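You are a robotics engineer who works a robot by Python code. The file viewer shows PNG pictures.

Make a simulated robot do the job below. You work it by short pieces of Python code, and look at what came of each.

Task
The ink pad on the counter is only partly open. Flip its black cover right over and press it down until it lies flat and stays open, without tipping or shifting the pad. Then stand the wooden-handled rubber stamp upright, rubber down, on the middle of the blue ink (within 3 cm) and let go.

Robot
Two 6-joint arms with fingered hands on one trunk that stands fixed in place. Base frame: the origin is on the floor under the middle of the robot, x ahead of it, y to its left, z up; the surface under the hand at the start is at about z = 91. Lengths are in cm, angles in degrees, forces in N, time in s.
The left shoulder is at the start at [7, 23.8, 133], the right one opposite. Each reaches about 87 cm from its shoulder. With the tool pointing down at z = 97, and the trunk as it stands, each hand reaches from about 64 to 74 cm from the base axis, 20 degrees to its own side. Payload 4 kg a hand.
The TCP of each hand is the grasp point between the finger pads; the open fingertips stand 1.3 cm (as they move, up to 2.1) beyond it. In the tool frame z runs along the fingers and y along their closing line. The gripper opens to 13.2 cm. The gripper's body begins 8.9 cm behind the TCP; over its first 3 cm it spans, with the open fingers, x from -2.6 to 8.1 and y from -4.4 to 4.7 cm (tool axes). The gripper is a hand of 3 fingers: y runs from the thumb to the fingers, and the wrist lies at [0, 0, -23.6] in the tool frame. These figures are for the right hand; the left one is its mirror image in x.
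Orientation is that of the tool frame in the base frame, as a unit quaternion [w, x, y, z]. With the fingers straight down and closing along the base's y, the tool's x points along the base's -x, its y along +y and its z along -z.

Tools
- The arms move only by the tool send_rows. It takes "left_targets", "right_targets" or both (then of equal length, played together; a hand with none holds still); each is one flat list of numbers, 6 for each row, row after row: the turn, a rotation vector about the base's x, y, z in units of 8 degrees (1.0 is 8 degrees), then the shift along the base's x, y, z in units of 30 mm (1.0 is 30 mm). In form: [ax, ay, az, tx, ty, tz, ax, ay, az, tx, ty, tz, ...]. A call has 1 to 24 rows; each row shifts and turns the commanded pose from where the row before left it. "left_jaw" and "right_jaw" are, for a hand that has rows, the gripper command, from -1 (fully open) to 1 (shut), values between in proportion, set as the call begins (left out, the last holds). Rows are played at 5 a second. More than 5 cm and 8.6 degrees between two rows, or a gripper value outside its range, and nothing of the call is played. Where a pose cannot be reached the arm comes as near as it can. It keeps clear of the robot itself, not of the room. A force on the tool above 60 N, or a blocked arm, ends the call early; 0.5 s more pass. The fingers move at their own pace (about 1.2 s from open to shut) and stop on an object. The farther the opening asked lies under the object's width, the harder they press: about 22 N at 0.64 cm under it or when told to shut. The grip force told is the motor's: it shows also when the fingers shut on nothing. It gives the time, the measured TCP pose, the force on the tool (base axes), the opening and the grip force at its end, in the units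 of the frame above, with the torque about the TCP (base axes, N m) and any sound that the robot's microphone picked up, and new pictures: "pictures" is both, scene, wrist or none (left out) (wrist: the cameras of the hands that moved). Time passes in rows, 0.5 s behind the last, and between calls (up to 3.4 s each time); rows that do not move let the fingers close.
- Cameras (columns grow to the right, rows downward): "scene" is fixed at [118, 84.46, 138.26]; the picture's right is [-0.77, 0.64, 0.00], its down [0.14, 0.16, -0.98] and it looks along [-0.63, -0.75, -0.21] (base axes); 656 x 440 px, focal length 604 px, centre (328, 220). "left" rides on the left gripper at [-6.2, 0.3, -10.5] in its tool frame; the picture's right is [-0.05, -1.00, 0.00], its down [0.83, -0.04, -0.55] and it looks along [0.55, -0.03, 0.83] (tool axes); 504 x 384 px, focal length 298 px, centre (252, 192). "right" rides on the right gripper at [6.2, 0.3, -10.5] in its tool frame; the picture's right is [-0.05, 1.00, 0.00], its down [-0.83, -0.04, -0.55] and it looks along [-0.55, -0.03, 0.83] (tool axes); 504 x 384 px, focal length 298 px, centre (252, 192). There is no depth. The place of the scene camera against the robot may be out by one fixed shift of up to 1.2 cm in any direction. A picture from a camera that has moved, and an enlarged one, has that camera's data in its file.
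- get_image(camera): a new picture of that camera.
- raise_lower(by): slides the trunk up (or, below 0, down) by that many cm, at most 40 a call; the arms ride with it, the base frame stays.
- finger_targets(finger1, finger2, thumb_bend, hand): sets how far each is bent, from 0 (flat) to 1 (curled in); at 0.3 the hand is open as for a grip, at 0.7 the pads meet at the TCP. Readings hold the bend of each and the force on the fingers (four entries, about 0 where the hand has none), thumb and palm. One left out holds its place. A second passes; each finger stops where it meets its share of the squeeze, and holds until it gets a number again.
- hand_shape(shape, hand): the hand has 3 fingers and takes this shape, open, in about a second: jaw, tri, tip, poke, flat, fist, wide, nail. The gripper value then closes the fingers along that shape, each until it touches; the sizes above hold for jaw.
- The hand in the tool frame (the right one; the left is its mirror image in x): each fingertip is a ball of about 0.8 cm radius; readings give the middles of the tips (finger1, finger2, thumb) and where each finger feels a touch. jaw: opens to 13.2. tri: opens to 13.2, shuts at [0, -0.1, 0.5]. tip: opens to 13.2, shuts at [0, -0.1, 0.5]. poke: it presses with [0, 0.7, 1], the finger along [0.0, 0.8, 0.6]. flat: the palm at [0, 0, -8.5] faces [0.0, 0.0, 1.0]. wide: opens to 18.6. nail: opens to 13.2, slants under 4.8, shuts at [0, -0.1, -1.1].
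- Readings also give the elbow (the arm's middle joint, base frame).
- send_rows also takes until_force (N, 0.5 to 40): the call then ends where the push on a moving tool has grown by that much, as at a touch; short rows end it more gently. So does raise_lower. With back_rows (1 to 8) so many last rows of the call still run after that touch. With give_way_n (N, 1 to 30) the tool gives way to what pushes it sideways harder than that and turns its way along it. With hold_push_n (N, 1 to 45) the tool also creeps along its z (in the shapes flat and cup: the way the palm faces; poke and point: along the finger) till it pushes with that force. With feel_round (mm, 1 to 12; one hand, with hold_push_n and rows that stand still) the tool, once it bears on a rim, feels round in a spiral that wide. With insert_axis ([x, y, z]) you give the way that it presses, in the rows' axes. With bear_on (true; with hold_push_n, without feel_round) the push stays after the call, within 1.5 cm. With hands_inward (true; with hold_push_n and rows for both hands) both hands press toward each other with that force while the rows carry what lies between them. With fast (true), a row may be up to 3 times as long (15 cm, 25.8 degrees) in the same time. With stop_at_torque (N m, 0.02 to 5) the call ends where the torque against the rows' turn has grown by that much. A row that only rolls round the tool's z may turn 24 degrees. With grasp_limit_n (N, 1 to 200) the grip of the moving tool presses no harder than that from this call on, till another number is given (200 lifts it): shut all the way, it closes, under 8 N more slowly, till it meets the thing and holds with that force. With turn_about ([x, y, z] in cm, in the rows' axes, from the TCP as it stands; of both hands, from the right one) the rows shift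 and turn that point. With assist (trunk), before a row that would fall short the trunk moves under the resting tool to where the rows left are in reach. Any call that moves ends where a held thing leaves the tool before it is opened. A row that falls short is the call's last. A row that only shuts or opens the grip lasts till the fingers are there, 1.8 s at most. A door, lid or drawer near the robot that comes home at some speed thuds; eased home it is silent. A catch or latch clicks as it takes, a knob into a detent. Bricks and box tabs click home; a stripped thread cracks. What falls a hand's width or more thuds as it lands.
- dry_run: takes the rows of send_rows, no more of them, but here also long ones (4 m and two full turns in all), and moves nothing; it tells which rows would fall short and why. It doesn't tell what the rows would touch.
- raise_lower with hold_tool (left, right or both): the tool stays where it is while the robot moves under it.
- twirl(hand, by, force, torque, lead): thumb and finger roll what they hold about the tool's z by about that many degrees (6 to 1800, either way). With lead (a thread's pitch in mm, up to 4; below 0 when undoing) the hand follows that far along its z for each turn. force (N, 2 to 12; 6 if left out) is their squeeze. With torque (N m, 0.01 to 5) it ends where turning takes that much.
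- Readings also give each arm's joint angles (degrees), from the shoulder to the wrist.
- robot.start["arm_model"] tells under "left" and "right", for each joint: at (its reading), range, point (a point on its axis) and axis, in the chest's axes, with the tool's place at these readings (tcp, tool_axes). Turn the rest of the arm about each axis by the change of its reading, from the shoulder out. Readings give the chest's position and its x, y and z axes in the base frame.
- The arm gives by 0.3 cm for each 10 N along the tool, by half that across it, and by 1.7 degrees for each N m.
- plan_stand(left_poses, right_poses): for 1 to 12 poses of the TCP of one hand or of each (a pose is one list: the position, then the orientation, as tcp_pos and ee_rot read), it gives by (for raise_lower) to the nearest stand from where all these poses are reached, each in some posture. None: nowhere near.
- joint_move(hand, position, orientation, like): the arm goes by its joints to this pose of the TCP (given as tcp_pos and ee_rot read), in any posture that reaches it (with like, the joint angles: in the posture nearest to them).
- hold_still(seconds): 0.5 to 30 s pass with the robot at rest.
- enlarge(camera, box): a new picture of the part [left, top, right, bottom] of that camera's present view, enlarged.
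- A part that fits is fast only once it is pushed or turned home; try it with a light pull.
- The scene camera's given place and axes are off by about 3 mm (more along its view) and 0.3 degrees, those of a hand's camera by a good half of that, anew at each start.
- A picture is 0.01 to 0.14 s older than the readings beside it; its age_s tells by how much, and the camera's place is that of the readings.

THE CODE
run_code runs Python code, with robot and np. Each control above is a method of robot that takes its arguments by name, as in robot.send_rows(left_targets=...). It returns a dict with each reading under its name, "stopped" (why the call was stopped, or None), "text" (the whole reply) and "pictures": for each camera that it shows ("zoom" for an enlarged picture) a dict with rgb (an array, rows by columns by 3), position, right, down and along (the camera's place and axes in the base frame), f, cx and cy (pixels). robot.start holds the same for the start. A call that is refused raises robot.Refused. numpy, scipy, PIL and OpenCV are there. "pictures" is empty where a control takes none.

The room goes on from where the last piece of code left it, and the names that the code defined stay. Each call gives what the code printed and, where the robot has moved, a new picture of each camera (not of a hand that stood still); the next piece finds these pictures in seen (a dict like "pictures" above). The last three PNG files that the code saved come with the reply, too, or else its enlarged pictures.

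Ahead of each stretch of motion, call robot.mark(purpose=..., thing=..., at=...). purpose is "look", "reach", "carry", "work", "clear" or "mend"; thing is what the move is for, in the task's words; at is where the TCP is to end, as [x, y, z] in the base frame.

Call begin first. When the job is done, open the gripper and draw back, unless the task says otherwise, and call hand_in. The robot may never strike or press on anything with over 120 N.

Request:
begin()

```text
The code runs in /workdir/runs/start0.
clock: 0.0
left_tcp_pos: [41.06, 36.01, 112.34]
left_ee_rot: [-0.001, 0.001, 1.0, 0.001]
left_force: [-0.5, 0.5, -0.7]
left_moment: [0.0, -0.01, 0.0]
left_finger_gap: 13.2
left_finger_force: 0.1
left_shape: jaw
left_bend: [0.3, 0.3, 0.3]
left_finger forces: [0.0, 0.1, 0.0, 0.1, 0.0, 0.0]
left_fingertips: [[-1.17, 7.39, 0.43], [1.18, 7.36, 0.56], [0.03, -7.44, 0.38]]
left_joint angles: [-17.4, 136.6, 0.0, 121.6, -56.5, 51.8, -62.7]
left_elbow: [16.77, 45.65, 154.15]
right_tcp_pos: [26.28, -81.08, 122.28]
right_ee_rot: [-0.001, 0.0, 1.0, 0.001]
right_force: [-0.2, -0.4, 0.4]
right_moment: [-0.02, 0.0, 0.01]
right_finger_gap: 13.18
right_finger_force: 0.0
right_shape: jaw
right_bend: [0.3, 0.3, 0.3]
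right_finger forces: [0.0, 0.1, 0.1, 0.1, 0.0, 0.0]
right_fingertips: [[1.23, 7.4, 0.51], [-1.19, 7.38, 0.49], [-0.02, -7.53, 0.37]]
right_joint angles: [12.6, 98.7, 0.0, 40.9, -94.1, 104.7, 39.4]
right_elbow: [8.93, -55.66, 138.47]
trunk travel left (down, up): [-77.5, 16.5]
chest position: [0.14, -0.05, 132.99]
chest axes: [[1.0, 0.0004, -0.0016], [-0.0004, 1.0, 0.0009], [0.0016, -0.0009, 1.0]]
at 0 s; pictures: scene, right, left
```

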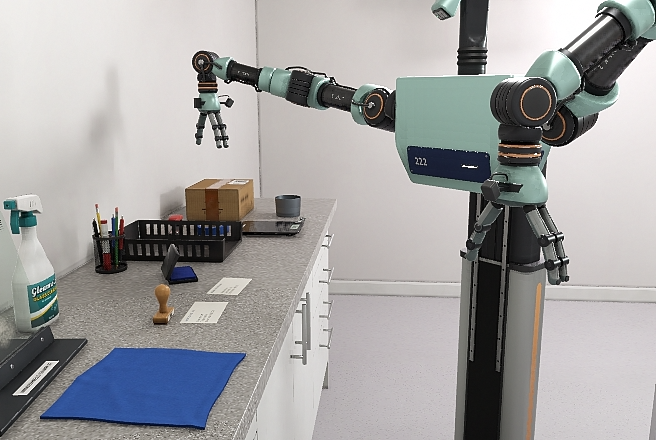

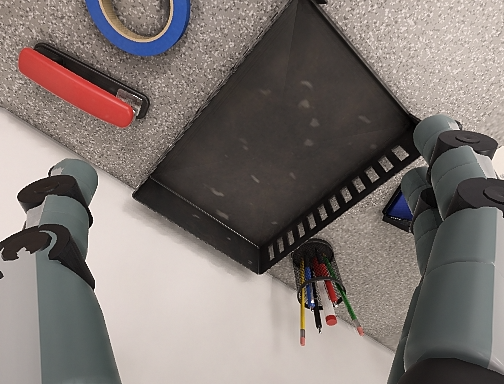

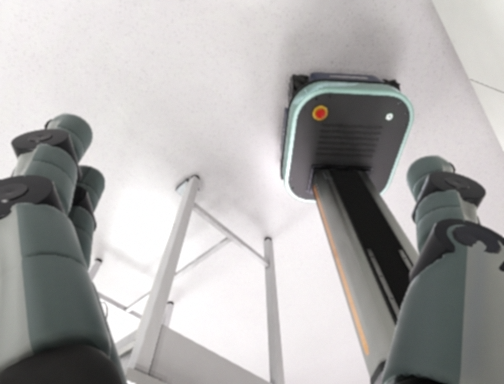

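```python
import numpy as np
from PIL import Image
print(robot.start.keys())
for k,v in robot.start['pictures'].items():
    print(k,{a:b for a,b in v.items() if a!='rgb'})
print(robot.start['arm_model'])
z1=robot.enlarge(camera='scene',box=[140,235,240,335])
print(z1['text'])
z2=robot.enlarge(camera='scene',box=[150,240,210,290])
z3=robot.enlarge(camera='right',box=[350,150,450,250])
```

```text
dict_keys(['stopped', 'text', 'clock', 'left_tcp_pos', 'left_ee_rot', 'left_force', 'left_moment', 'left_finger_gap', 'left_finger_force', 'left_shape', 'left_bend', 'left_finger forces', 'left_fingertips', 'left_joint angles', 'left_elbow', 'right_tcp_pos', 'right_ee_rot', 'right_force', 'right_moment', 'right_finger_gap', 'right_finger_force', 'right_shape', 'right_bend', 'right_finger forces', 'right_fingertips', 'right_joint angles', 'right_elbow', 'trunk travel left (down, up)', 'chest position', 'chest axes', 'pictures', 'arm_model'])
scene {'position': array([118.  ,  84.46, 138.26]), 'right': array([-0.7673,  0.6412,  0.    ]), 'down': array([ 0.1363,  0.1631, -0.9771]), 'along': array([-0.6266, -0.7498, -0.2126]), 'f': 604.4, 'cx': 328.0, 'cy': 220.0, 'age_s': 0.088}
right {'position': array([ 20.06, -80.73, 132.95]), 'right': array([ 5.040e-02,  9.988e-01, -6.000e-04]), 'down': array([ 0.8311, -0.0417,  0.5544]), 'along': array([ 0.5538, -0.0284, -0.8322]), 'f': 297.7, 'cx': 252.0, 'cy': 192.0, 'age_s': 0.033}
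left {'position': array([ 47.37,  36.25, 122.67]), 'right': array([ 5.280e-02, -9.986e-01, -6.000e-04]), 'down': array([-0.8306, -0.0443,  0.5551]), 'along': array([-0.5543, -0.0287, -0.8318]), 'f': 297.7, 'cx': 252.0, 'cy': 192.0, 'age_s': 0.024}
{'left': {'at': [-17.37, 136.65, 0.0, 121.64, -56.49, 51.78, -62.72], 'range': [[-66.0, 170.0], [-23.0, 147.0], [0.0, 0.0], [2.0, 144.0], [-164.0, 164.0], [-115.0, 115.0], [-172.0, 172.0]], 'point': [[6.79, 16.91, 0.04], [6.79, 23.89, 0.03], [8.87, 30.5, 6.7], [16.57, 45.92, 21.38], [25.68, 44.02, 16.45], [40.69, 36.29, 3.22], [40.7, 36.28, -2.28]], 'axis': [[0.0, -1.0, 0.0009], [0.9548, -0.0003, -0.2971], [0.0, 0.0, 0.0], [-0.204, 0.7265, -0.6562], [-0.6996, 0.3607, 0.6168], [0.4584, 0.8888, 0.0001], [-0.0021, 0.001, 1.0]], 'slides': [False, False, False, False, False, False, False], 'tcp': [40.74, 36.26, -20.41], 'tool_axes': [[-1.0, 0.0, -0.0021], [0.0, 1.0, -0.001], [0.0021, -0.001, -1.0]]}, 'right': {'at': [12.61, 98.69, 0.0, 40.9, -94.06, 104.65, 39.41], 'range': [[-66.0, 170.0], [-23.0, 147.0], [0.0, 0.0], [2.0, 144.0], [-164.0, 164.0], [-115.0, 115.0], [-172.0, 172.0]], 'point': [[6.79, -16.66, 0.07], [6.79, -23.64, 0.08], [6.47, -33.15, 1.5], [8.64, -55.32, 5.49], [12.56, -64.8, 7.87], [25.73, -80.82, 13.36], [25.74, -80.83, 7.86]], 'axis': [[0.0, -1.0, 0.0009], [-0.9755, -0.0002, -0.2199], [0.0, 0.0, 0.0], [-0.2174, 0.1521, 0.9642], [0.6136, -0.747, 0.2561], [0.7726, 0.6349, 0.0007], [0.0026, -0.0021, -1.0]], 'slides': [False, False, False, False, False, False, False], 'tcp': [25.79, -80.87, -10.27], 'tool_axes': [[-1.0, 0.0, -0.0026], [0.0, 1.0, -0.0021], [0.0026, -0.0021, -1.0]]}}
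4.40 times; it has an f, cx and cy of its own
at 0 s; pictures: 002_zoom.png, 003_zoom.png, 004_zoom.png
```

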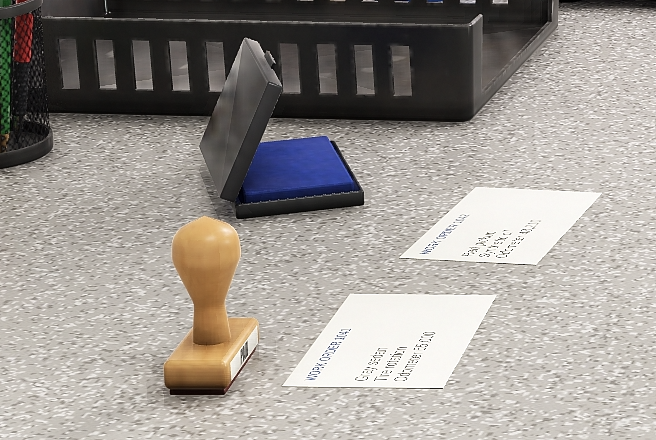

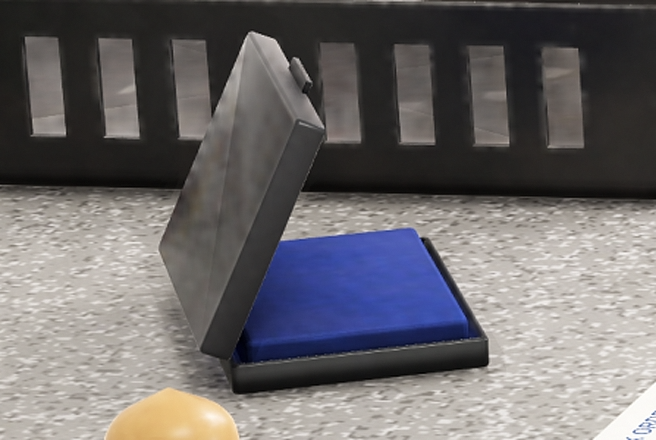

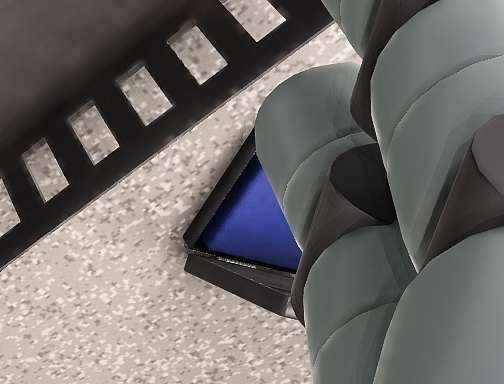

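```python
def ray(c,u,v):
    d=np.array(c['along'])+np.array(c['right'])*(u-c['cx'])/c['f']+np.array(c['down'])*(v-c['cy'])/c['f']
    return np.array(c['position'],float),d/np.linalg.norm(d)
def onz(c,u,v,z):
    p,d=ray(c,u,v); return p+d*(z-p[2])/d[2]
def proj(c,P):
    q=np.array(P,float)-np.array(c['position']); 
    M=np.array([c['right'],c['down'],c['along']]).T
    a=np.linalg.solve(M,q)
    return np.array([c['cx']+c['f']*a[0]/a[2],c['cy']+c['f']*a[1]/a[2]])
def tri(obs):
    A=np.zeros((3,3));b=np.zeros(3)
    for c,u,v in obs:
        p,d=ray(c,u,v);M=np.eye(3)-np.outer(d,d);A+=M;b+=M@p
    X=np.linalg.solve(A,b)
    return X,[np.round(proj(c,X)-[u,v],1) for c,u,v in obs]
np.set_printoptions(precision=2,suppress=True)
Z1=z1['pictures']['zoom'];Z2=z2['pictures']['zoom'];Z3=z3['pictures']['zoom']
for Z in (Z1,Z2,Z3): print({a:b for a,b in Z.items() if a!='rgb'},Z['rgb'].shape)
S0=robot.start['pictures']['scene'];R0=robot.start['pictures']['right']
for n,(u,v,z) in dict(baseNL=(236,393,91),baseNR=(488,366,91),topNR=(488,338,92.1),topFR=(428,238,92.1),hingeN=(228,357,92.1),lidFar=(160,250,92.1)).items():
    print(n,onz(Z2,u,v,z))
for n,(u,v,z) in dict(stampNL=(169,394,91),stampNR=(224,395,91),stampFR=(256,345,91),tray=(470,120,91),pen=(0,166,91),p1=(283,386,91),p2=(443,388,91),p3=(495,295,91),p4=(350,294,91)).items():
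    print(n,onz(Z1,u,v,z))
for n,(u,v,z) in dict(corner=(186,247,92),edge=(255,135,92),lidc=(184,272,93),lid2=(290,317,97)).items():
    print(n,onz(Z3,u,v,z))
print('tray',onz(R0,415,120,91),onz(R0,262,272,97),onz(R0,262,272,91),'pen',onz(R0,315,255,91))
# counter edge
for u,v in [(336,200),(237,435),(290,310)]: print(onz(S0,u,v,91))
z4=robot.enlarge(camera='scene',box=[130,275,200,330])
z5=robot.enlarge(camera='scene',box=[80,170,330,340])
z6=robot.enlarge(camera='scene',box=[175,40,265,160])
```

```text
{'position': array([118.  ,  84.46, 138.26]), 'right': array([-0.77,  0.64,  0.  ]), 'down': array([ 0.14,  0.16, -0.98]), 'along': array([-0.63, -0.75, -0.21]), 'f': 2659.6, 'cx': 935.2, 'cy': -66.0, 'age_s': 0.088} (440, 656, 3)
{'position': array([118.  ,  84.46, 138.26]), 'right': array([-0.77,  0.64,  0.  ]), 'down': array([ 0.14,  0.16, -0.98]), 'along': array([-0.63, -0.75, -0.21]), 'f': 5319.1, 'cx': 1630.4, 'cy': -176.0, 'age_s': 0.088} (440, 656, 3)
{'position': array([ 20.06, -80.73, 132.95]), 'right': array([ 0.05,  1.  , -0.  ]), 'down': array([ 0.83, -0.04,  0.55]), 'along': array([ 0.55, -0.03, -0.83]), 'f': 1143.3, 'cx': -316.3, 'cy': 161.3, 'age_s': 0.033} (384, 504, 3)
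baseNL [ 56.77 -49.73  91.  ]
baseNR [ 50.19 -47.39  91.  ]
topNR [ 50.55 -46.61  92.1 ]
topFR [ 47.23 -56.59  92.1 ]
hingeN [ 56.95 -49.71  92.1 ]
lidFar [ 53.95 -60.59  92.1 ]
stampNL [ 70.69 -27.78  91.  ]
stampNR [ 68.78 -26.03  91.  ]
stampFR [ 64.76 -31.01  91.  ]
tray [ 36.77 -58.62  91.  ]
pen [ 63.27 -68.04  91.  ]
p1 [ 66.17 -25.29  91.  ]
p2 [ 60.53 -20.25  91.  ]
p3 [ 52.14 -29.68  91.  ]
p4 [ 57.8 -34.6  91. ]
corner [ 53.11 -59.64  92.  ]
edge [ 47.18 -57.88  92.  ]
lidc [ 53.73 -59.97  93.  ]
lid2 [ 53.   -57.19  97.  ]
tray [ 36.57 -57.79  91.  ] [ 61.04 -81.05  97.  ] [ 67.88 -81.1   91.  ] pen [ 63.5  -70.51  91.  ]
[ -50.12 -111.3    91.  ]
[78.97 17.95 91.  ]
[ 44.35 -16.61  91.  ]
at 0 s; pictures: 005_zoom.png, 006_zoom.png, 007_zoom.png
```

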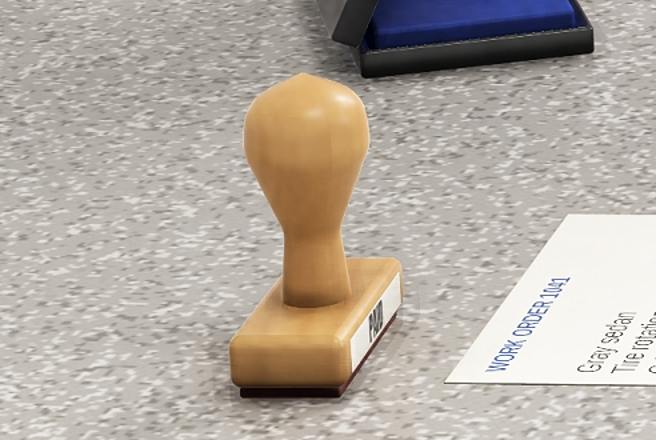

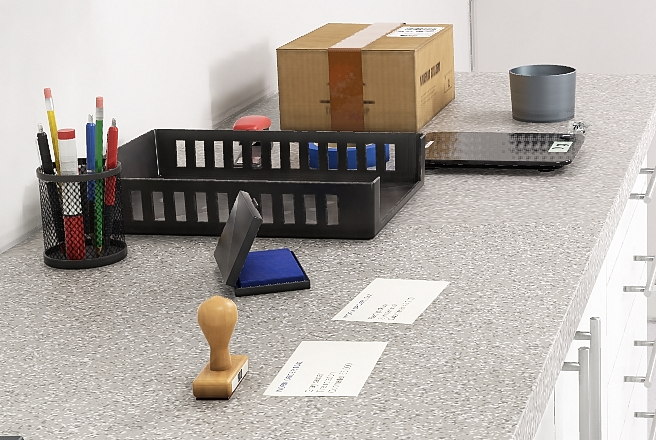

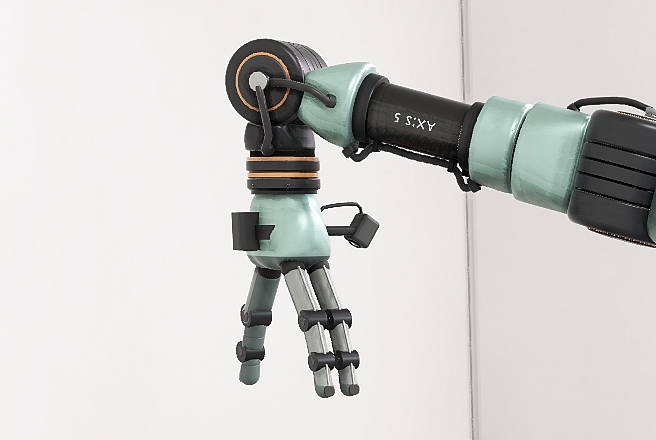

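```python
from scipy.spatial.transform import Rotation as Rot, Slerp
def q2R(q): return Rot.from_quat([q[1],q[2],q[3],q[0]])
def R2q(R):
    x,y,z,w=R.as_quat(); return [w,x,y,z]
ez=np.array([0,0,1.])
def toolR(yaw,tilt):
    eo=np.array([np.cos(np.radians(yaw)),np.sin(np.radians(yaw)),0]);t=np.radians(tilt)
    zt=np.sin(t)*eo-np.cos(t)*ez; xt=-np.cos(t)*eo-np.sin(t)*ez
    return Rot.from_matrix(np.array([xt,np.cross(zt,xt),zt]).T)
state={'p':np.array(robot.start['right_tcp_pos']),'R':q2R(robot.start['right_ee_rot'])}
def rows_from(poses,p=None,R=None):
    p=state['p'] if p is None else p; R=state['R'] if R is None else R
    out=[]
    for P,Q in poses:
        out+=list(np.degrees((Q*R.inv()).as_rotvec())/8)+list((np.array(P)-p)/3)
        p,R=np.array(P),Q
    return [float(a) for a in out]
def ease(n):
    s=np.arange(1,n+1)/n
    return 0.25*s+0.75*(1-np.cos(np.pi*s))/2
def line(P1,R1,n,P0=None,R0=None,via=None):
    P0=state['p'] if P0 is None else P0; R0=state['R'] if R0 is None else R0
    sl=Slerp([0,1],Rot.concatenate([R0,R1]))
    pts=[np.array(P0,float)]+[np.array(v,float) for v in (via or [])]+[np.array(P1,float)]
    def bez(s):
        q=pts
        while len(q)>1: q=[(1-s)*a+s*b for a,b in zip(q[:-1],q[1:])]
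        return q[0]
    return [(bez(s),sl(min(s,1))) for s in ease(n)]
def show(r):
    for k in ('stopped','clock','right_tcp_pos','right_ee_rot','right_force','right_moment','right_finger_gap','right_finger_force','right_finger forces','right_fingertips','right_joint angles','chest position'): print(k,r.get(k))
    for l in r['text'].split('\n'):
        if not (l.startswith('left_') or l.startswith('right_') or l.startswith('chest') or l.startswith('clock') or l.startswith('trunk')): print('>>',l)
def go(poses,**kw):
    r=robot.send_rows(right_targets=rows_from(poses),**kw)
    if r['stopped'] is None and np.linalg.norm(np.array(r['right_tcp_pos'])-poses[-1][0])<0.4 and 'until_force' not in kw:
        state['p'],state['R']=np.array(poses[-1][0]),poses[-1][1]
    else:
        state['p'],state['R']=np.array(r['right_tcp_pos']),q2R(r['right_ee_rot'])
    show(r); return r
H=np.array([55.3,-55.0,92.1]); yaw=-16.5
eo=np.array([np.cos(np.radians(yaw)),np.sin(np.radians(yaw)),0]); eh=np.cross(ez,eo)
Rp=toolR(yaw,18)
Ppre=H-9*eo; Ppre[2]=106
test=[(Ppre,Rp),(H-5.5*eo+5*ez,Rp),(H+5*ez,Rp),(H+4*eo+3*ez,Rp),(H+4.5*eo+0.5*ez,Rp),(H+4.5*eo+12*ez,Rp),(np.array([64,-29,106.]),Rp),(np.array([67.7,-29,97.]),Rp),(np.array([67.7,-29,102.]),Rp),(np.array([52,-54,102.]),toolR(5,18)),(np.array([52,-54,98.]),toolR(5,18))]
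print(robot.dry_run(right_targets=rows_from(test))['text'])
print(robot.dry_run(right_targets=rows_from(line(Ppre,Rp,14)))['text'])
```

```text
right hand would fall short: row 1, 2, 3, 4, 5, 6, 7, 8, 9, 10, 11 (row 1: the arm can't take that pose from this posture; short by 37.8 cm and 23.0 degrees; another posture of the arm reaches the last pose; with assist the robot looks for a place from which the rows are in reach)
right fingertips at the last pose, as now bent (base frame): [[50.1, -46.6, 97.3], [52.4, -46.4, 98.1], [52.5, -61.3, 97.9]]
right hand would fall short: row 2, 3, 4, 5, 6, 7, 8, 9, 10, 11, 12, 13, 14 (row 2: the arm can't take that pose from this posture; short by 1.8 cm and 1.0 degrees; the last pose is in reach with the trunk moved by 10.0 cm; with assist the robot looks for a place from which the rows are in reach)
right fingertips at the last pose, as now bent (base frame): [[47.6, -44.9, 105.3], [49.8, -45.6, 106.1], [44.4, -59.5, 105.9]]
at 0 s; pictures: scene
```

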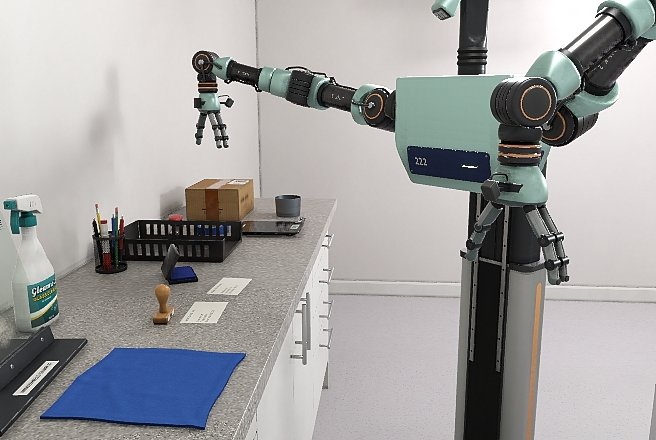

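```python
from scipy.optimize import least_squares
AM=robot.start['arm_model']['right']
at=np.array(AM['at']);rng=np.array(AM['range']);pt=np.array(AM['point']);ax=np.array(AM['axis'])
chest=np.array(robot.start['chest position']);CA=np.array(robot.start['chest axes']).T
idx=[0,1,3,4,5,6]
def fk(q,dz=0):
    R=np.eye(3);t=np.zeros(3);pts=[]
    for i in range(7):
        pts.append(R@pt[i]+t)
        if i==2: continue
        a=ax[i]/np.linalg.norm(ax[i]);Ri=Rot.from_rotvec(a*np.radians(q[i]-at[i])).as_matrix()
        t=R@(pt[i]-Ri@pt[i])+t;R=R@Ri
    c=chest+[0,0,dz]
    return CA@(R@np.array(AM['tcp'])+t)+c,Rot.from_matrix(CA@R@np.array(AM['tool_axes']).T),[CA@p+c for p in pts]
print(fk(at)[0],R2q(fk(at)[1]))
def ik(P,Q,q0,dz=0,lim=True):
    def f(x):
        q=np.zeros(7);q[idx]=x;p,R,_=fk(q,dz)
        return np.r_[p-P,20*(R*Q.inv()).as_rotvec()]
    lo,hi=(rng[idx,0],rng[idx,1]) if lim else (np.full(6,-400.),np.full(6,400.))
    s=least_squares(f,np.clip(np.array(q0)[idx],lo+1e-3,hi-1e-3),bounds=(lo,hi),max_nfev=60)
    q=np.zeros(7);q[idx]=s.x;return q,np.linalg.norm(s.fun)
def allik(P,Q,dz=0,n=16):
    rs=np.random.RandomState(0);S=[]
    for k in range(n):
        q,e=ik(P,Q,rs.uniform(rng[:,0],rng[:,1]+1e-9),dz)
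        if e<0.05 and all(np.abs(q-s).max()>2 for s in S): S.append(q)
    return S
q=at.copy()
for P,Q in line(Ppre,Rp,8):
    q,e=ik(P,Q,q,lim=False);print(P,q,round(e,2),fk(q)[2][3])
for dz in (0,10,-10):
    print('dz',dz)
    for P,Q in [test[i] for i in (0,1,4,7,10)]:
        print(P,[(np.round(s),np.round(fk(s,dz)[2][3])) for s in allik(P,Q,dz)])
```

```text
[ 25.95 -80.9  122.61] [np.float64(0.0005002061561911203), np.float64(-0.00020025445498171113), np.float64(0.9999996750040716), np.float64(-0.0005997363635669035)]
[ 27.5  -79.37 121.31] [  30.37   90.      0.     46.18 -111.29  111.39   43.24] 0.32 [  9.53 -55.74 134.55]
[ 29.79 -76.14 119.47] [  23.91   90.      0.     51.02 -103.49  109.58   51.95] 1.75 [  9.68 -55.74 134.25]
[ 32.91 -71.77 116.99] [ 16.24  90.     0.    59.62 -95.6  105.44  64.49] 3.21 [  9.82 -55.74 133.87]
[ 36.48 -66.76 114.14] [  9.19  90.     0.    71.63 -91.07  98.54  79.77] 4.03 [  9.9  -55.74 133.51]
[ 40.04 -61.76 111.29] [  3.33  90.     0.    84.57 -91.25  89.66  95.68] 3.84 [  9.94 -55.74 133.21]
[ 43.16 -57.38 108.81] [ -1.57  90.     0.    95.34 -94.85  80.62 109.65] 2.83 [  9.94 -55.74 132.96]
[ 45.45 -54.16 106.97] [ -5.36  90.01   0.   102.34 -99.25  73.39 119.67] 1.6 [  9.93 -55.74 132.76]
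[ 46.67 -52.44 106.  ] [  -7.49   90.01    0.    105.62 -102.1    69.41  124.84] 0.79 [  9.92 -55.74 132.65]
dz 0
[ 46.67 -52.44 106.  ] []
[ 50.03 -53.44  97.1 ] [(array([   5.,   59.,    0.,   95., -127.,   81.,  111.]), array([ 11., -51., 117.])), (array([  5.,  59.,   0.,  95.,  53., -81., -69.]), array([ 11., -51., 117.])), (array([-46., 121.,   0.,  95., -80.,  26., 126.]), array([ 21., -51., 142.]))]
[ 59.61 -56.28  92.6 ] [(array([  32.,   38.,    0.,   61., -148.,   80.,   89.]), array([ 23., -43., 113.])), (array([ 32.,  38.,   0.,  61.,  32., -80., -91.]), array([ 23., -43., 113.]))]
[ 67.7 -29.   97. ] [(array([ 41.,   4.,   0.,  70.,  -1., -94., -76.]), array([ 30., -26., 111.]))]
[ 52. -54.  98.] [(array([  12.,   57.,    0.,   86., -121.,   82.,   82.]), array([ 14., -51., 117.])), (array([ 12.,  57.,   0.,  87.,  59., -82., -98.]), array([ 14., -51., 117.]))]
dz 10
[ 46.67 -52.44 106.  ] [(array([  -8.,   70.,    0.,  102., -120.,   70.,  120.]), array([  8., -54., 132.])), (array([ -8.,  70.,   0., 102.,  60., -70., -60.]), array([  8., -54., 132.]))]
[ 50.03 -53.44  97.1 ] [(array([   5.,   47.,    0.,   84., -138.,   73.,  103.]), array([ 12., -47., 121.])), (array([  5.,  47.,   0.,  84.,  42., -73., -77.]), array([ 12., -47., 121.]))]
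[ 59.61 -56.28  92.6 ] [(array([  35.,   32.,    0.,   41., -151.,   64.,   82.]), array([ 25., -41., 122.])), (array([ 35.,  32.,   0.,  41.,  28., -64., -98.]), array([ 25., -41., 122.]))]
[ 67.7 -29.   97. ] [(array([ 38.,   4.,   0.,  57.,  -2., -78., -75.]), array([ 29., -26., 120.]))]
[ 52. -54.  98.] [(array([  11.,   47.,    0.,   76., -130.,   74.,   74.]), array([ 14., -47., 122.])), (array([  11.,   47.,    0.,   76.,   50.,  -74., -106.]), array([ 14., -47., 122.]))]
dz -10
[ 46.67 -52.44 106.  ] []
[ 50.03 -53.44  97.1 ] [(array([  12.,   69.,    0.,  100., -117.,   89.,  115.]), array([ 12., -54., 112.])), (array([-23., 111.,   0., 100., -83.,  48., 123.]), array([ 14., -54., 133.])), (array([ 12.,  69.,   0., 100.,  63., -89., -65.]), array([ 12., -54., 112.]))]
[ 59.61 -56.28  92.6 ] [(array([  37.,   42.,    0.,   70., -146.,   93.,   92.]), array([ 24., -45., 106.])), (array([-57., 138.,   0.,  70., -28.,  32.,  89.]), array([ 29., -45., 134.])), (array([ 37.,  42.,   0.,  70.,  34., -93., -88.]), array([ 24., -45., 106.]))]
[ 67.7 -29.   97. ] [(array([  49.,    4.,    0.,   75.,   -1., -107.,  -77.]), array([ 33., -26., 104.]))]
[ 52. -54.  98.] [(array([  20.,   64.,    0.,   91., -115.,   93.,   86.]), array([ 15., -52., 111.])), (array([-28., 116.,   0.,  91., 118., -44., -95.]), array([ 16., -52., 134.])), (array([ 20.,  64.,   0.,  91.,  65., -93., -94.]), array([ 15., -52., 111.]))]
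at 0 s; pictures: none, as the robot has not moved
```

```python
print('wall foot',onz(R0,0,108,91),onz(R0,395,352,91))
Rp=toolR(yaw,15)
for Ppre in [np.r_[(H-7*eo)[:2],104],np.r_[(H-6.5*eo)[:2],105],np.r_[(H-6*eo)[:2],106]]:
    print(Ppre,ik(Ppre,Rp,[5,59,0,95,-127,81,111]))
Ppre=np.r_[(H-7*eo)[:2],104]
qpre,e=ik(Ppre,Rp,[5,59,0,95,-127,81,111])
for s in np.linspace(0,1,9):
    q=at+(qpre-at)*s;p,R,pts=fk(q);print(round(s,2),p,R.apply([0,0,1]),'elbow',pts[3])
q=qpre
Rs=toolR(51,18);Rd=toolR(73,18)
plan=[(H-5.5*eo+5*ez,Rp),(H+5*ez,Rp),(H+4*eo+3*ez,Rp),(H+4.5*eo+0.5*ez,Rp)]
plan+=line(np.array([66,-31,104.]),Rs,8,P0=plan[-1][0],R0=Rp,via=[H+4*eo+14*ez,[62,-42,106]])
plan+=[(np.array([67.7,-29,97.]),Rs),(np.array([67.7,-29,102.]),Rs),(np.array([52,-54,102.]),Rd),(np.array([52,-54,98.]),Rd),(np.array([51,-57,110.]),Rd)]
for P,Q in plan:
    q,e=ik(P,Q,q);print(P,np.round(q),round(e,2),fk(q)[2][3])
```

```text
wall foot [  31.8  -117.33   91.  ] [100.48 -47.06  91.  ]
[ 48.59 -53.01 104.  ] (array([   7.84,   68.22,    0.  ,   99.64, -116.69,   87.73,  115.13]), np.float64(2.8388701930398748e-14))
[ 49.07 -53.15 105.  ] (array([  10.85,   66.72,    0.  ,   98.77, -117.71,   90.52,  114.02]), np.float64(2.359199212106384e-12))
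[ 49.55 -53.3  106.  ] (array([  13.88,   65.18,    0.  ,   97.82, -118.87,   93.26,  112.87]), np.float64(7.665003703935119e-14))
0.0 [ 25.95 -80.9  122.61] [ 0. -0. -1.] elbow [  8.81 -55.37 138.42]
0.12 [ 29.21 -79.38 119.13] [-0.03 -0.03 -1.  ] elbow [  9.31 -55.62 136.33]
0.25 [ 32.45 -77.27 115.83] [-0.05 -0.05 -1.  ] elbow [  9.76 -55.73 134.22]
0.38 [ 35.64 -74.57 112.78] [-0.04 -0.08 -1.  ] elbow [ 10.17 -55.7  132.1 ]
0.5 [ 38.72 -71.29 110.04] [-0.01 -0.1  -0.99] elbow [ 10.54 -55.53 129.97]
0.62 [ 41.62 -67.44 107.72] [ 0.03 -0.11 -0.99] elbow [ 10.86 -55.22 127.86]
0.75 [ 44.28 -63.06 105.88] [ 0.09 -0.12 -0.99] elbow [ 11.13 -54.76 125.76]
0.88 [ 46.63 -58.22 104.62] [ 0.16 -0.1  -0.98] elbow [ 11.36 -54.17 123.69]
1.0 [ 48.59 -53.01 104.  ] [ 0.25 -0.07 -0.97] elbow [ 11.53 -53.45 121.66]
[ 50.03 -53.44  97.1 ] [   9.   56.    0.   92. -128.   86.  108.] 0.0 [ 12.77 -50.26 115.83]
[ 55.3 -55.   97.1] [  25.   45.    0.   77. -140.   91.   97.] 0.0 [ 19.16 -46.32 113.67]
[ 59.14 -56.14  95.1 ] [  35.   38.    0.   62. -148.   87.   89.] 0.0 [ 23.73 -43.57 114.1 ]
[ 59.61 -56.28  92.6 ] [  36.   37.    0.   57. -150.   83.   87.] 0.0 [ 24.36 -42.79 113.86]
[ 59.56 -56.11  94.88] [  36.   38.    0.   60. -148.   86.   84.] 0.0 [ 24.12 -43.47 114.33]
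[ 59.65 -55.05  98.43] [  37.   40.    0.   64. -144.   91.   79.] 0.0 [ 24.07 -44.17 115.06]
[ 60.13 -52.29 101.86] [  38.   39.    0.   69. -142.   96.   72.] 0.0 [ 24.68 -44.06 115.53]
[ 61.13 -47.71 104.11] [  41.   36.    0.   72. -142.  101.   64.] 0.0 [ 26.12 -42.56 115.37]
[ 62.53 -42.14 104.95] [  43.   30.    0.   74. -144.  105.   56.] 0.0 [ 28.11 -39.74 114.86]
[ 64.04 -36.88 104.8 ] [  46.   24.    0.   72. -148.  107.   48.] 0.0 [ 30.02 -36.48 114.6 ]
[ 65.3  -33.   104.34] [  48.   19.    0.   69. -151.  107.   41.] 0.0 [ 31.41 -33.88 114.78]
[ 66. -31. 104.] [  49.   16.    0.   67. -153.  106.   38.] 0.0 [ 32.14 -32.51 115.05]
[ 67.7 -29.   97. ] [  48.   12.    0.   57. -156.   95.   35.] 0.0 [ 32.14 -30.48 114.2 ]
[ 67.7 -29.  102. ] [  51.   13.    0.   61. -156.  102.   37.] 0.0 [ 32.98 -30.74 115.47]
[ 52. -54. 102.] [  36.   49.    0.   62. -122.  107.    1.] 0.0 [ 21.75 -47.93 117.89]
[ 52. -54.  98.] [  34.   47.    0.   59. -123.  102.   -2.] 0.0 [ 21.56 -47.25 116.69]
[ 51. -57. 110.] [  45.   53.    0.   60. -122.  115.   -0.] 0.2 [ 22.61 -49.4  121.65]
at 0 s; pictures: none, as the robot has not moved
```

```python
Ppre=np.r_[(H-7*eo)[:2],105.5]
qpre,e=ik(Ppre,Rp,[5,59,0,95,-127,81,111]);print(qpre,e)
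robot.mark(purpose='reach',thing="ink pad's black cover",at=[float(a) for a in Ppre])
r=robot.joint_move(hand='right',position=[float(a) for a in Ppre],orientation=[float(a) for a in R2q(Rp)],like=[float(a) for a in qpre])
show(r)
state['p'],state['R']=np.array(r['right_tcp_pos']),q2R(r['right_ee_rot'])
```

```text
[   9.13   69.49    0.    100.1  -115.25   89.01  115.54] 1.781898914078216e-13
stopped None
clock 3.4
right_tcp_pos [48.65, -52.99, 105.48]
right_ee_rot [0.127, 0.142, 0.981, -0.017]
right_force [-0.7, -1.3, 0.2]
right_moment [-0.04, -0.02, -0.01]
right_finger_gap 13.18
right_finger_force 0.1
right_finger forces [0.0, 0.0, 0.1, 0.1, 0.0, 0.0]
right_fingertips [[1.23, 7.4, 0.51], [-1.19, 7.38, 0.49], [-0.02, -7.53, 0.37]]
right_joint angles [8.3, 71.1, 0.0, 100.8, -113.7, 88.2, 116.3]
chest position [0.19, -0.13, 132.8]
at 3 s; pictures: scene, right
```

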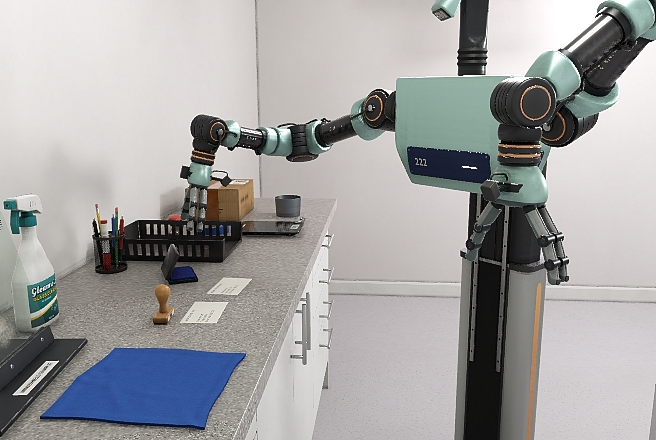

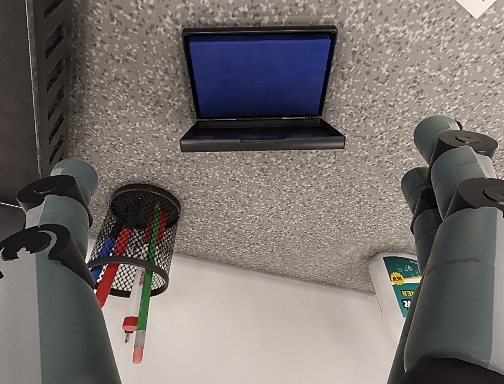

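```python
R1=seen['right']
za=robot.enlarge(camera='right',box=[165,15,365,167])['pictures']['zoom']
zb=robot.enlarge(camera='scene',box=[135,185,235,295])['pictures']['zoom']
for Z in (R1,za,zb): print({a:b for a,b in Z.items() if a!='rgb'},Z['rgb'].shape)
im=Image.fromarray(za['rgb'].astype(np.uint8)); a=np.array(im).astype(float)/255
Image.fromarray((a**0.6*255).astype(np.uint8)).resize((im.width*2,im.height*2),Image.LANCZOS).save('a.png')
a=Z2['rgb'].astype(float)/255
Image.fromarray((a**0.7*255).astype(np.uint8)).resize((a.shape[1]*2,a.shape[0]*2),Image.LANCZOS).save('b.png')
Image.fromarray(zb['rgb'].astype(np.uint8)).save('c.png')
```

```text
{'position': array([ 40.34, -50.24, 113.99]), 'right': array([0.33, 0.94, 0.01]), 'down': array([ 0.62, -0.23,  0.75]), 'along': array([ 0.71, -0.24, -0.66]), 'f': 297.7, 'cx': 252.0, 'cy': 192.0, 'age_s': 0.044} (384, 504, 3)
{'position': array([ 40.34, -50.24, 113.99]), 'right': array([0.33, 0.94, 0.01]), 'down': array([ 0.62, -0.23,  0.75]), 'along': array([ 0.71, -0.24, -0.66]), 'f': 750.3, 'cx': 219.2, 'cy': 446.5, 'age_s': 0.044} (384, 504, 3)
{'position': array([118.  ,  84.46, 138.26]), 'right': array([-0.77,  0.64,  0.  ]), 'down': array([ 0.14,  0.16, -0.98]), 'along': array([-0.63, -0.75, -0.21]), 'f': 2417.8, 'cx': 900.0, 'cy': 140.0, 'age_s': 0.098} (440, 656, 3)
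at 3 s; pictures: a.png, b.png, c.png
```

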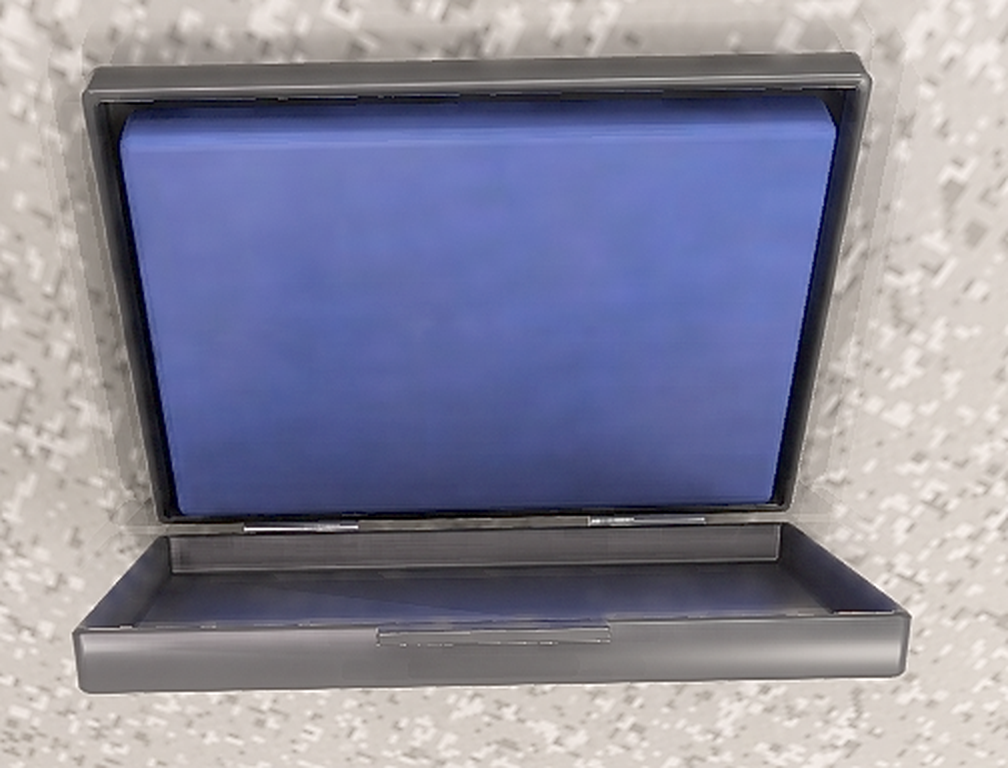

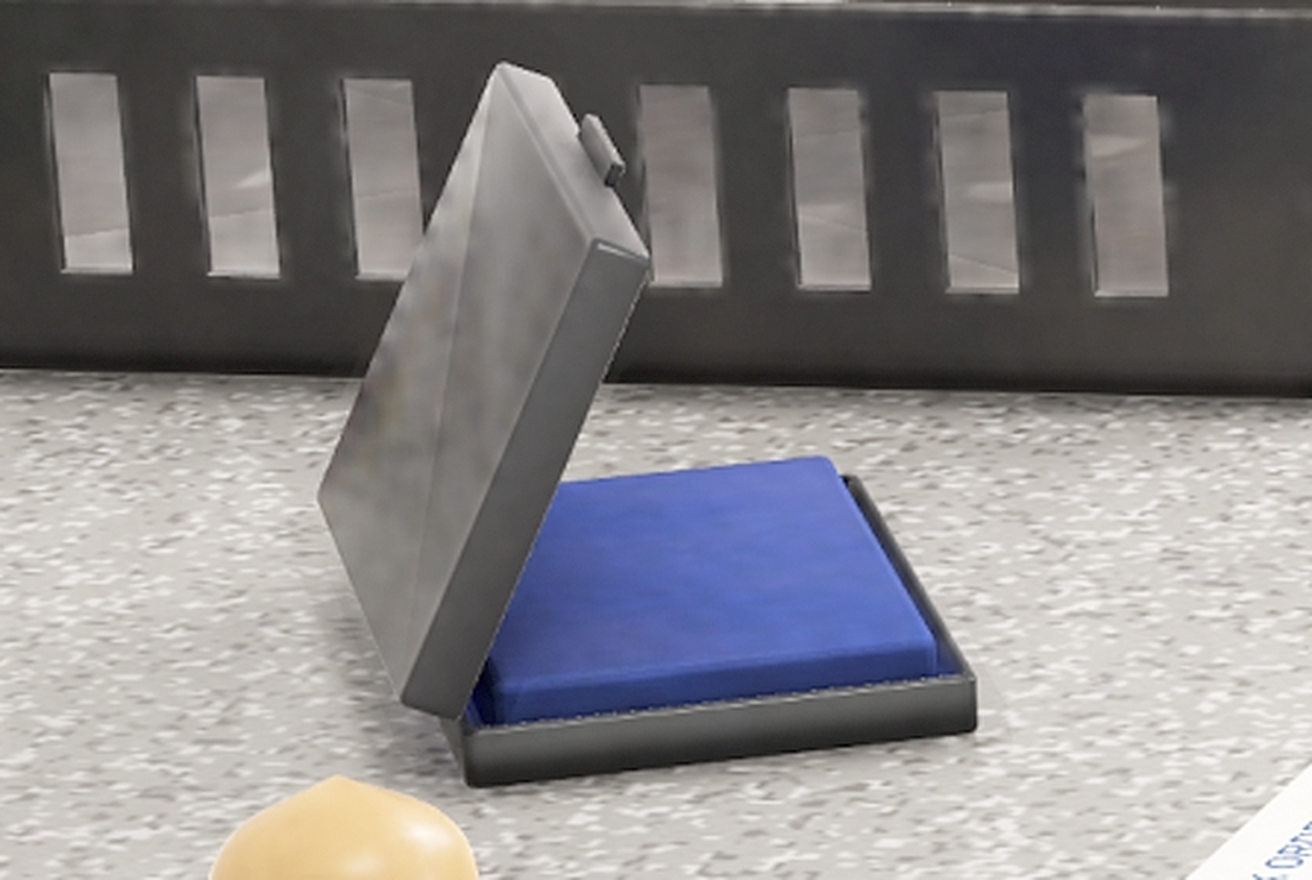

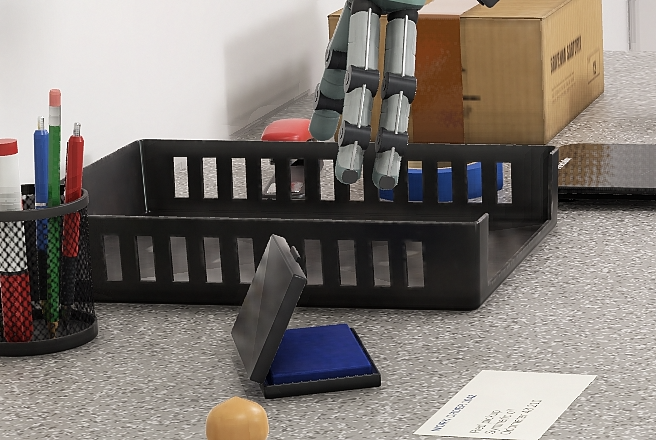

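```python
def padpt(x,kind,a,s,h):
    hx,hy,z0,yw,L,W,hb,th,d=x[:9]
    o=np.array([np.cos(np.radians(yw)),np.sin(np.radians(yw)),0]);hh=np.cross(ez,o)
    Hh=np.array([hx,hy,z0+hb])
    if kind=='b': return Hh-o*(0.1+a*W)+hh*s*L/2+ez*(h-1)*hb
    t=np.radians(th);u=-np.cos(t)*o+np.sin(t)*ez;n=np.sin(t)*o+np.cos(t)*ez
    return Hh+u*(0.1+a*W)+hh*s*L/2+n*h*d
oa=[(('b',1,-1,1),82,92),(('b',1,1,1),872,76),(('b',1,-1,0),92,66),(('b',1,1,0),858,52),(('b',0,-1,1),160,522),(('b',0,1,1),793,510),(('l',1,-1,0),73,630),(('l',1,1,0),910,612),(('l',1,-1,1),79,692),(('l',1,1,1),906,676)]
ob=[(('b',0,1,0),470,786),(('b',1,1,0),977,730),(('b',1,1,1),975,677),(('b',0,1,1),466,730),(('b',1,-1,1),852,475),(('l',0,1,1),400,703),(('l',0,1,0),458,720),(('l',1,1,1),594,236),(('l',1,1,0),651,260),(('l',1,-1,1),500,61),(('l',1,-1,0),549,78),(('l',0,-1,1),317,497)]
tips=[state['p']+state['R'].apply(t) for t in r['right_fingertips']]
def sh(c,d): c=dict(c);c['position']=np.array(c['position'])+d;return c
def res(x):
    e=[]
    for k,u,v in oa: e+=list((proj(za,padpt(x,*k))-[u/2,v/2])/2)
    for k,u,v in ob: e+=list((proj(sh(Z2,x[9:12]),padpt(x,*k))-[u/2,v/2])/2)
    e+=list((proj(Z3,padpt(x,'b',0,-1,1))-[183,243])/5)
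    for t,uv in zip(tips,[(386,175),(349,171),(323,128)]): e+=list((proj(sh(zb,x[9:12]),t)-uv)/3)
    e+=list(x[9:12]/1.0)
    return np.array(e)
s=least_squares(res,[55.3,-55,91,-16.5,11,7,0.9,65,0.9,0,0,0]);X=s.x
print(X);print(np.round(s.fun,1))
```

```text
[ 55.1  -54.4   91.02 -18.6   10.91   7.09   0.84  65.24   0.85   0.06
   0.84   0.14]
[ 0.3 -0.5  0.1 -0.2 -0.1  0.2  0.6  0.1  0.2  0.5 -1.   0.5 -0.1 -0.3
  0.   0.2  0.3 -0.1 -0.7 -0.  -0.4  0.3  0.  -0.  -0.1 -0.8 -0.3 -0.
  0.6 -1.7  0.6  0.8  0.6  1.1  0.2  1.3  0.3  0.1 -1.  -0.5  0.2 -0.2
 -0.3 -0.5  0.7  1.  -0.1  0.7 -0.7 -0.3 -0.5 -0.8  0.1  0.8  0.1]
at 3 s; pictures: none, as the robot has not moved
```

```python
from scipy.interpolate import CubicSpline
H=np.array([X[0],X[1],X[2]+X[6]]);yaw=X[3]
eo=np.array([np.cos(np.radians(yaw)),np.sin(np.radians(yaw)),0]); eh=np.cross(ez,eo)
Rp=toolR(yaw,15)
f2=np.array([-1.2,0.3,0.5])
def tcp_at(o,z,R=None):
    R=Rp if R is None else R
    return H+o*eo+z*ez-R.apply(f2)
def pol(phi,rr=5.5): return (-rr*np.cos(np.radians(phi)),rr*np.sin(np.radians(phi)))
cur=state['p']+state['R'].apply(f2)-H;print(cur@eo,cur@eh,cur[2])
oz=[(-5.45,12.9),(-5.45,11.7),(-5.45,10.2),(-5.4,8.7),(-5.3,7.3),(-5.1,6.2),(-4.75,5.5),(-4.25,5.15),(-3.7,5.05),(-3.15,5.05),(-2.6,5.1),(-2.0,5.2),(-1.4,5.32)]+[pol(p) for p in (82,89,96,102,107,110)]
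sl=Slerp([0,1],Rot.concatenate([state['R'],Rp]))
poses=[]
for i,(o,z) in enumerate(oz):
    w=min(1,(i+1)/6);poses.append((tcp_at(o,z)+(1-w)*(cur@eh)*eh,sl(w)))
d=robot.dry_run(right_targets=rows_from(poses))['text'];print(d)
if 'fall short' not in d or 'no row' in d.lower():
    robot.mark(purpose='work',thing="ink pad's black cover",at=[float(a) for a in poses[-1][0]])
    r=go(poses,right_jaw=1.0)
    zc=robot.enlarge(camera='scene',box=[135,225,215,295])['pictures']['zoom']
```

```text
-5.28852358084264 -0.3689242738056351 13.439532014480264
every row is in reach
right fingertips at the last pose, as now bent (base frame): [[56.9, -47.6, 96.4], [59.1, -48.3, 97.0], [53.2, -62.0, 96.9]]
stopped None
clock 7.7
right_tcp_pos [55.45, -55.01, 97.19]
right_ee_rot [0.13, 0.161, 0.978, -0.023]
right_force [-0.2, -0.2, 0.7]
right_moment [-0.03, -0.02, 0.01]
right_finger_gap 2.88
right_finger_force 0.0
right_finger forces [0.0, 0.0, 0.0, 0.1, 0.1, 0.0]
right_fingertips [[1.19, 2.02, 0.49], [-1.17, 2.0, 0.59], [-0.08, -2.79, 0.52]]
right_joint angles [24.3, 45.1, 0.0, 79.0, -140.6, 91.2, 100.1]
chest position [0.34, 0.06, 132.76]
>> right joints allow a turn about the tool's z of: [70.0, -270.0]
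at 8 s; pictures: scene, right, 017_zoom.png
```

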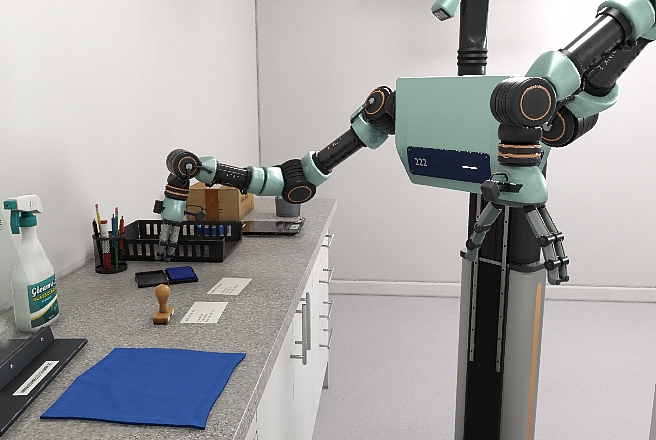

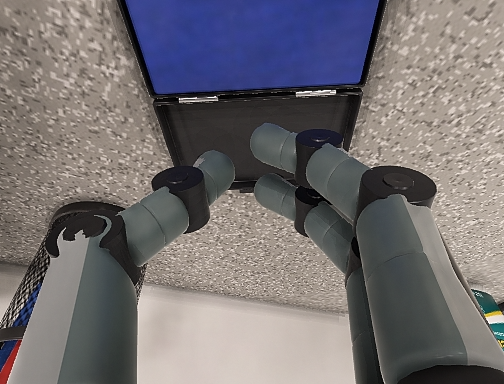

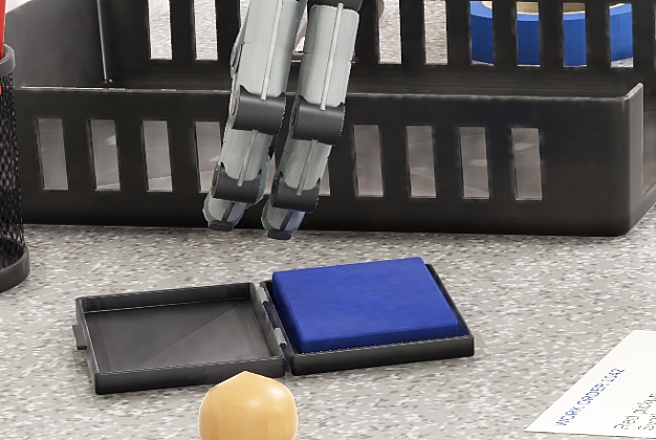

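```python
from PIL import ImageDraw
print(r['text'])
R2=seen['right']
zd=robot.enlarge(camera='scene',box=[133,255,205,295])['pictures']['zoom']
def overlay(c,x,fn,shift=None,k=2,g=0.7):
    cc=c if shift is None else sh(c,shift)
    a=c['rgb'].astype(float)/255
    im=Image.fromarray((a**g*255).astype(np.uint8)).resize((a.shape[1]*k,a.shape[0]*k),Image.LANCZOS);D=ImageDraw.Draw(im)
    for kind in 'bl':
        for a_ in (0,1):
            for s_ in (-1,1):
                for h_ in (0,1):
                    u,v=proj(cc,padpt(x,kind,a_,s_,h_))*k
                    D.ellipse([u-2,v-2,u+2,v+2],fill='red' if kind=='b' else 'lime')
    im.save(fn)
X2=X.copy();X2[7]=180
overlay(zd,X2,'a.png',X[9:12]);overlay(R2,X2,'b.png')
```

```text
clock: 7.7
left_tcp_pos: [41.17, 36.09, 112.46]
left_ee_rot: [-0.001, 0.001, 1.0, 0.001]
left_force: [0.3, 0.5, 0.2]
left_moment: [-0.01, -0.03, -0.01]
left_finger_gap: 13.2
left_finger_force: 0.1
left_shape: jaw
left_bend: [0.3, 0.3, 0.3]
left_finger forces: [0.0, 0.0, 0.0, 0.0, 0.0, 0.0]
left_fingertips: [[-1.17, 7.39, 0.43], [1.18, 7.36, 0.56], [0.03, -7.44, 0.38]]
left_joint angles: [-17.1, 136.8, 0.0, 121.8, -56.3, 51.9, -62.7]
left_elbow: [16.7, 45.7, 153.84]
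right_tcp_pos: [55.45, -55.01, 97.19]
right_ee_rot: [0.13, 0.161, 0.978, -0.023]
right_force: [-0.2, -0.2, 0.7]
right_moment: [-0.03, -0.02, 0.01]
right_finger_gap: 2.88
right_finger_force: 0.0
right_shape: jaw
right_bend: [0.63, 0.62, 0.59]
right_finger forces: [0.0, 0.0, 0.0, 0.1, 0.1, 0.0]
right_fingertips: [[1.19, 2.02, 0.49], [-1.17, 2.0, 0.59], [-0.08, -2.79, 0.52]]
right_joint angles: [24.3, 45.1, 0.0, 79.0, -140.6, 91.2, 100.1]
right_elbow: [19.15, -46.42, 113.61]
right joints allow a turn about the tool's z of: [70.0, -270.0]
trunk travel left (down, up): [-77.5, 16.5]
chest position: [0.34, 0.06, 132.76]
chest axes: [[1.0, 0.0, -0.0024], [0.0, 1.0, 0.0003], [0.0024, -0.0003, 1.0]]
at 8 s; pictures: a.png, b.png
```

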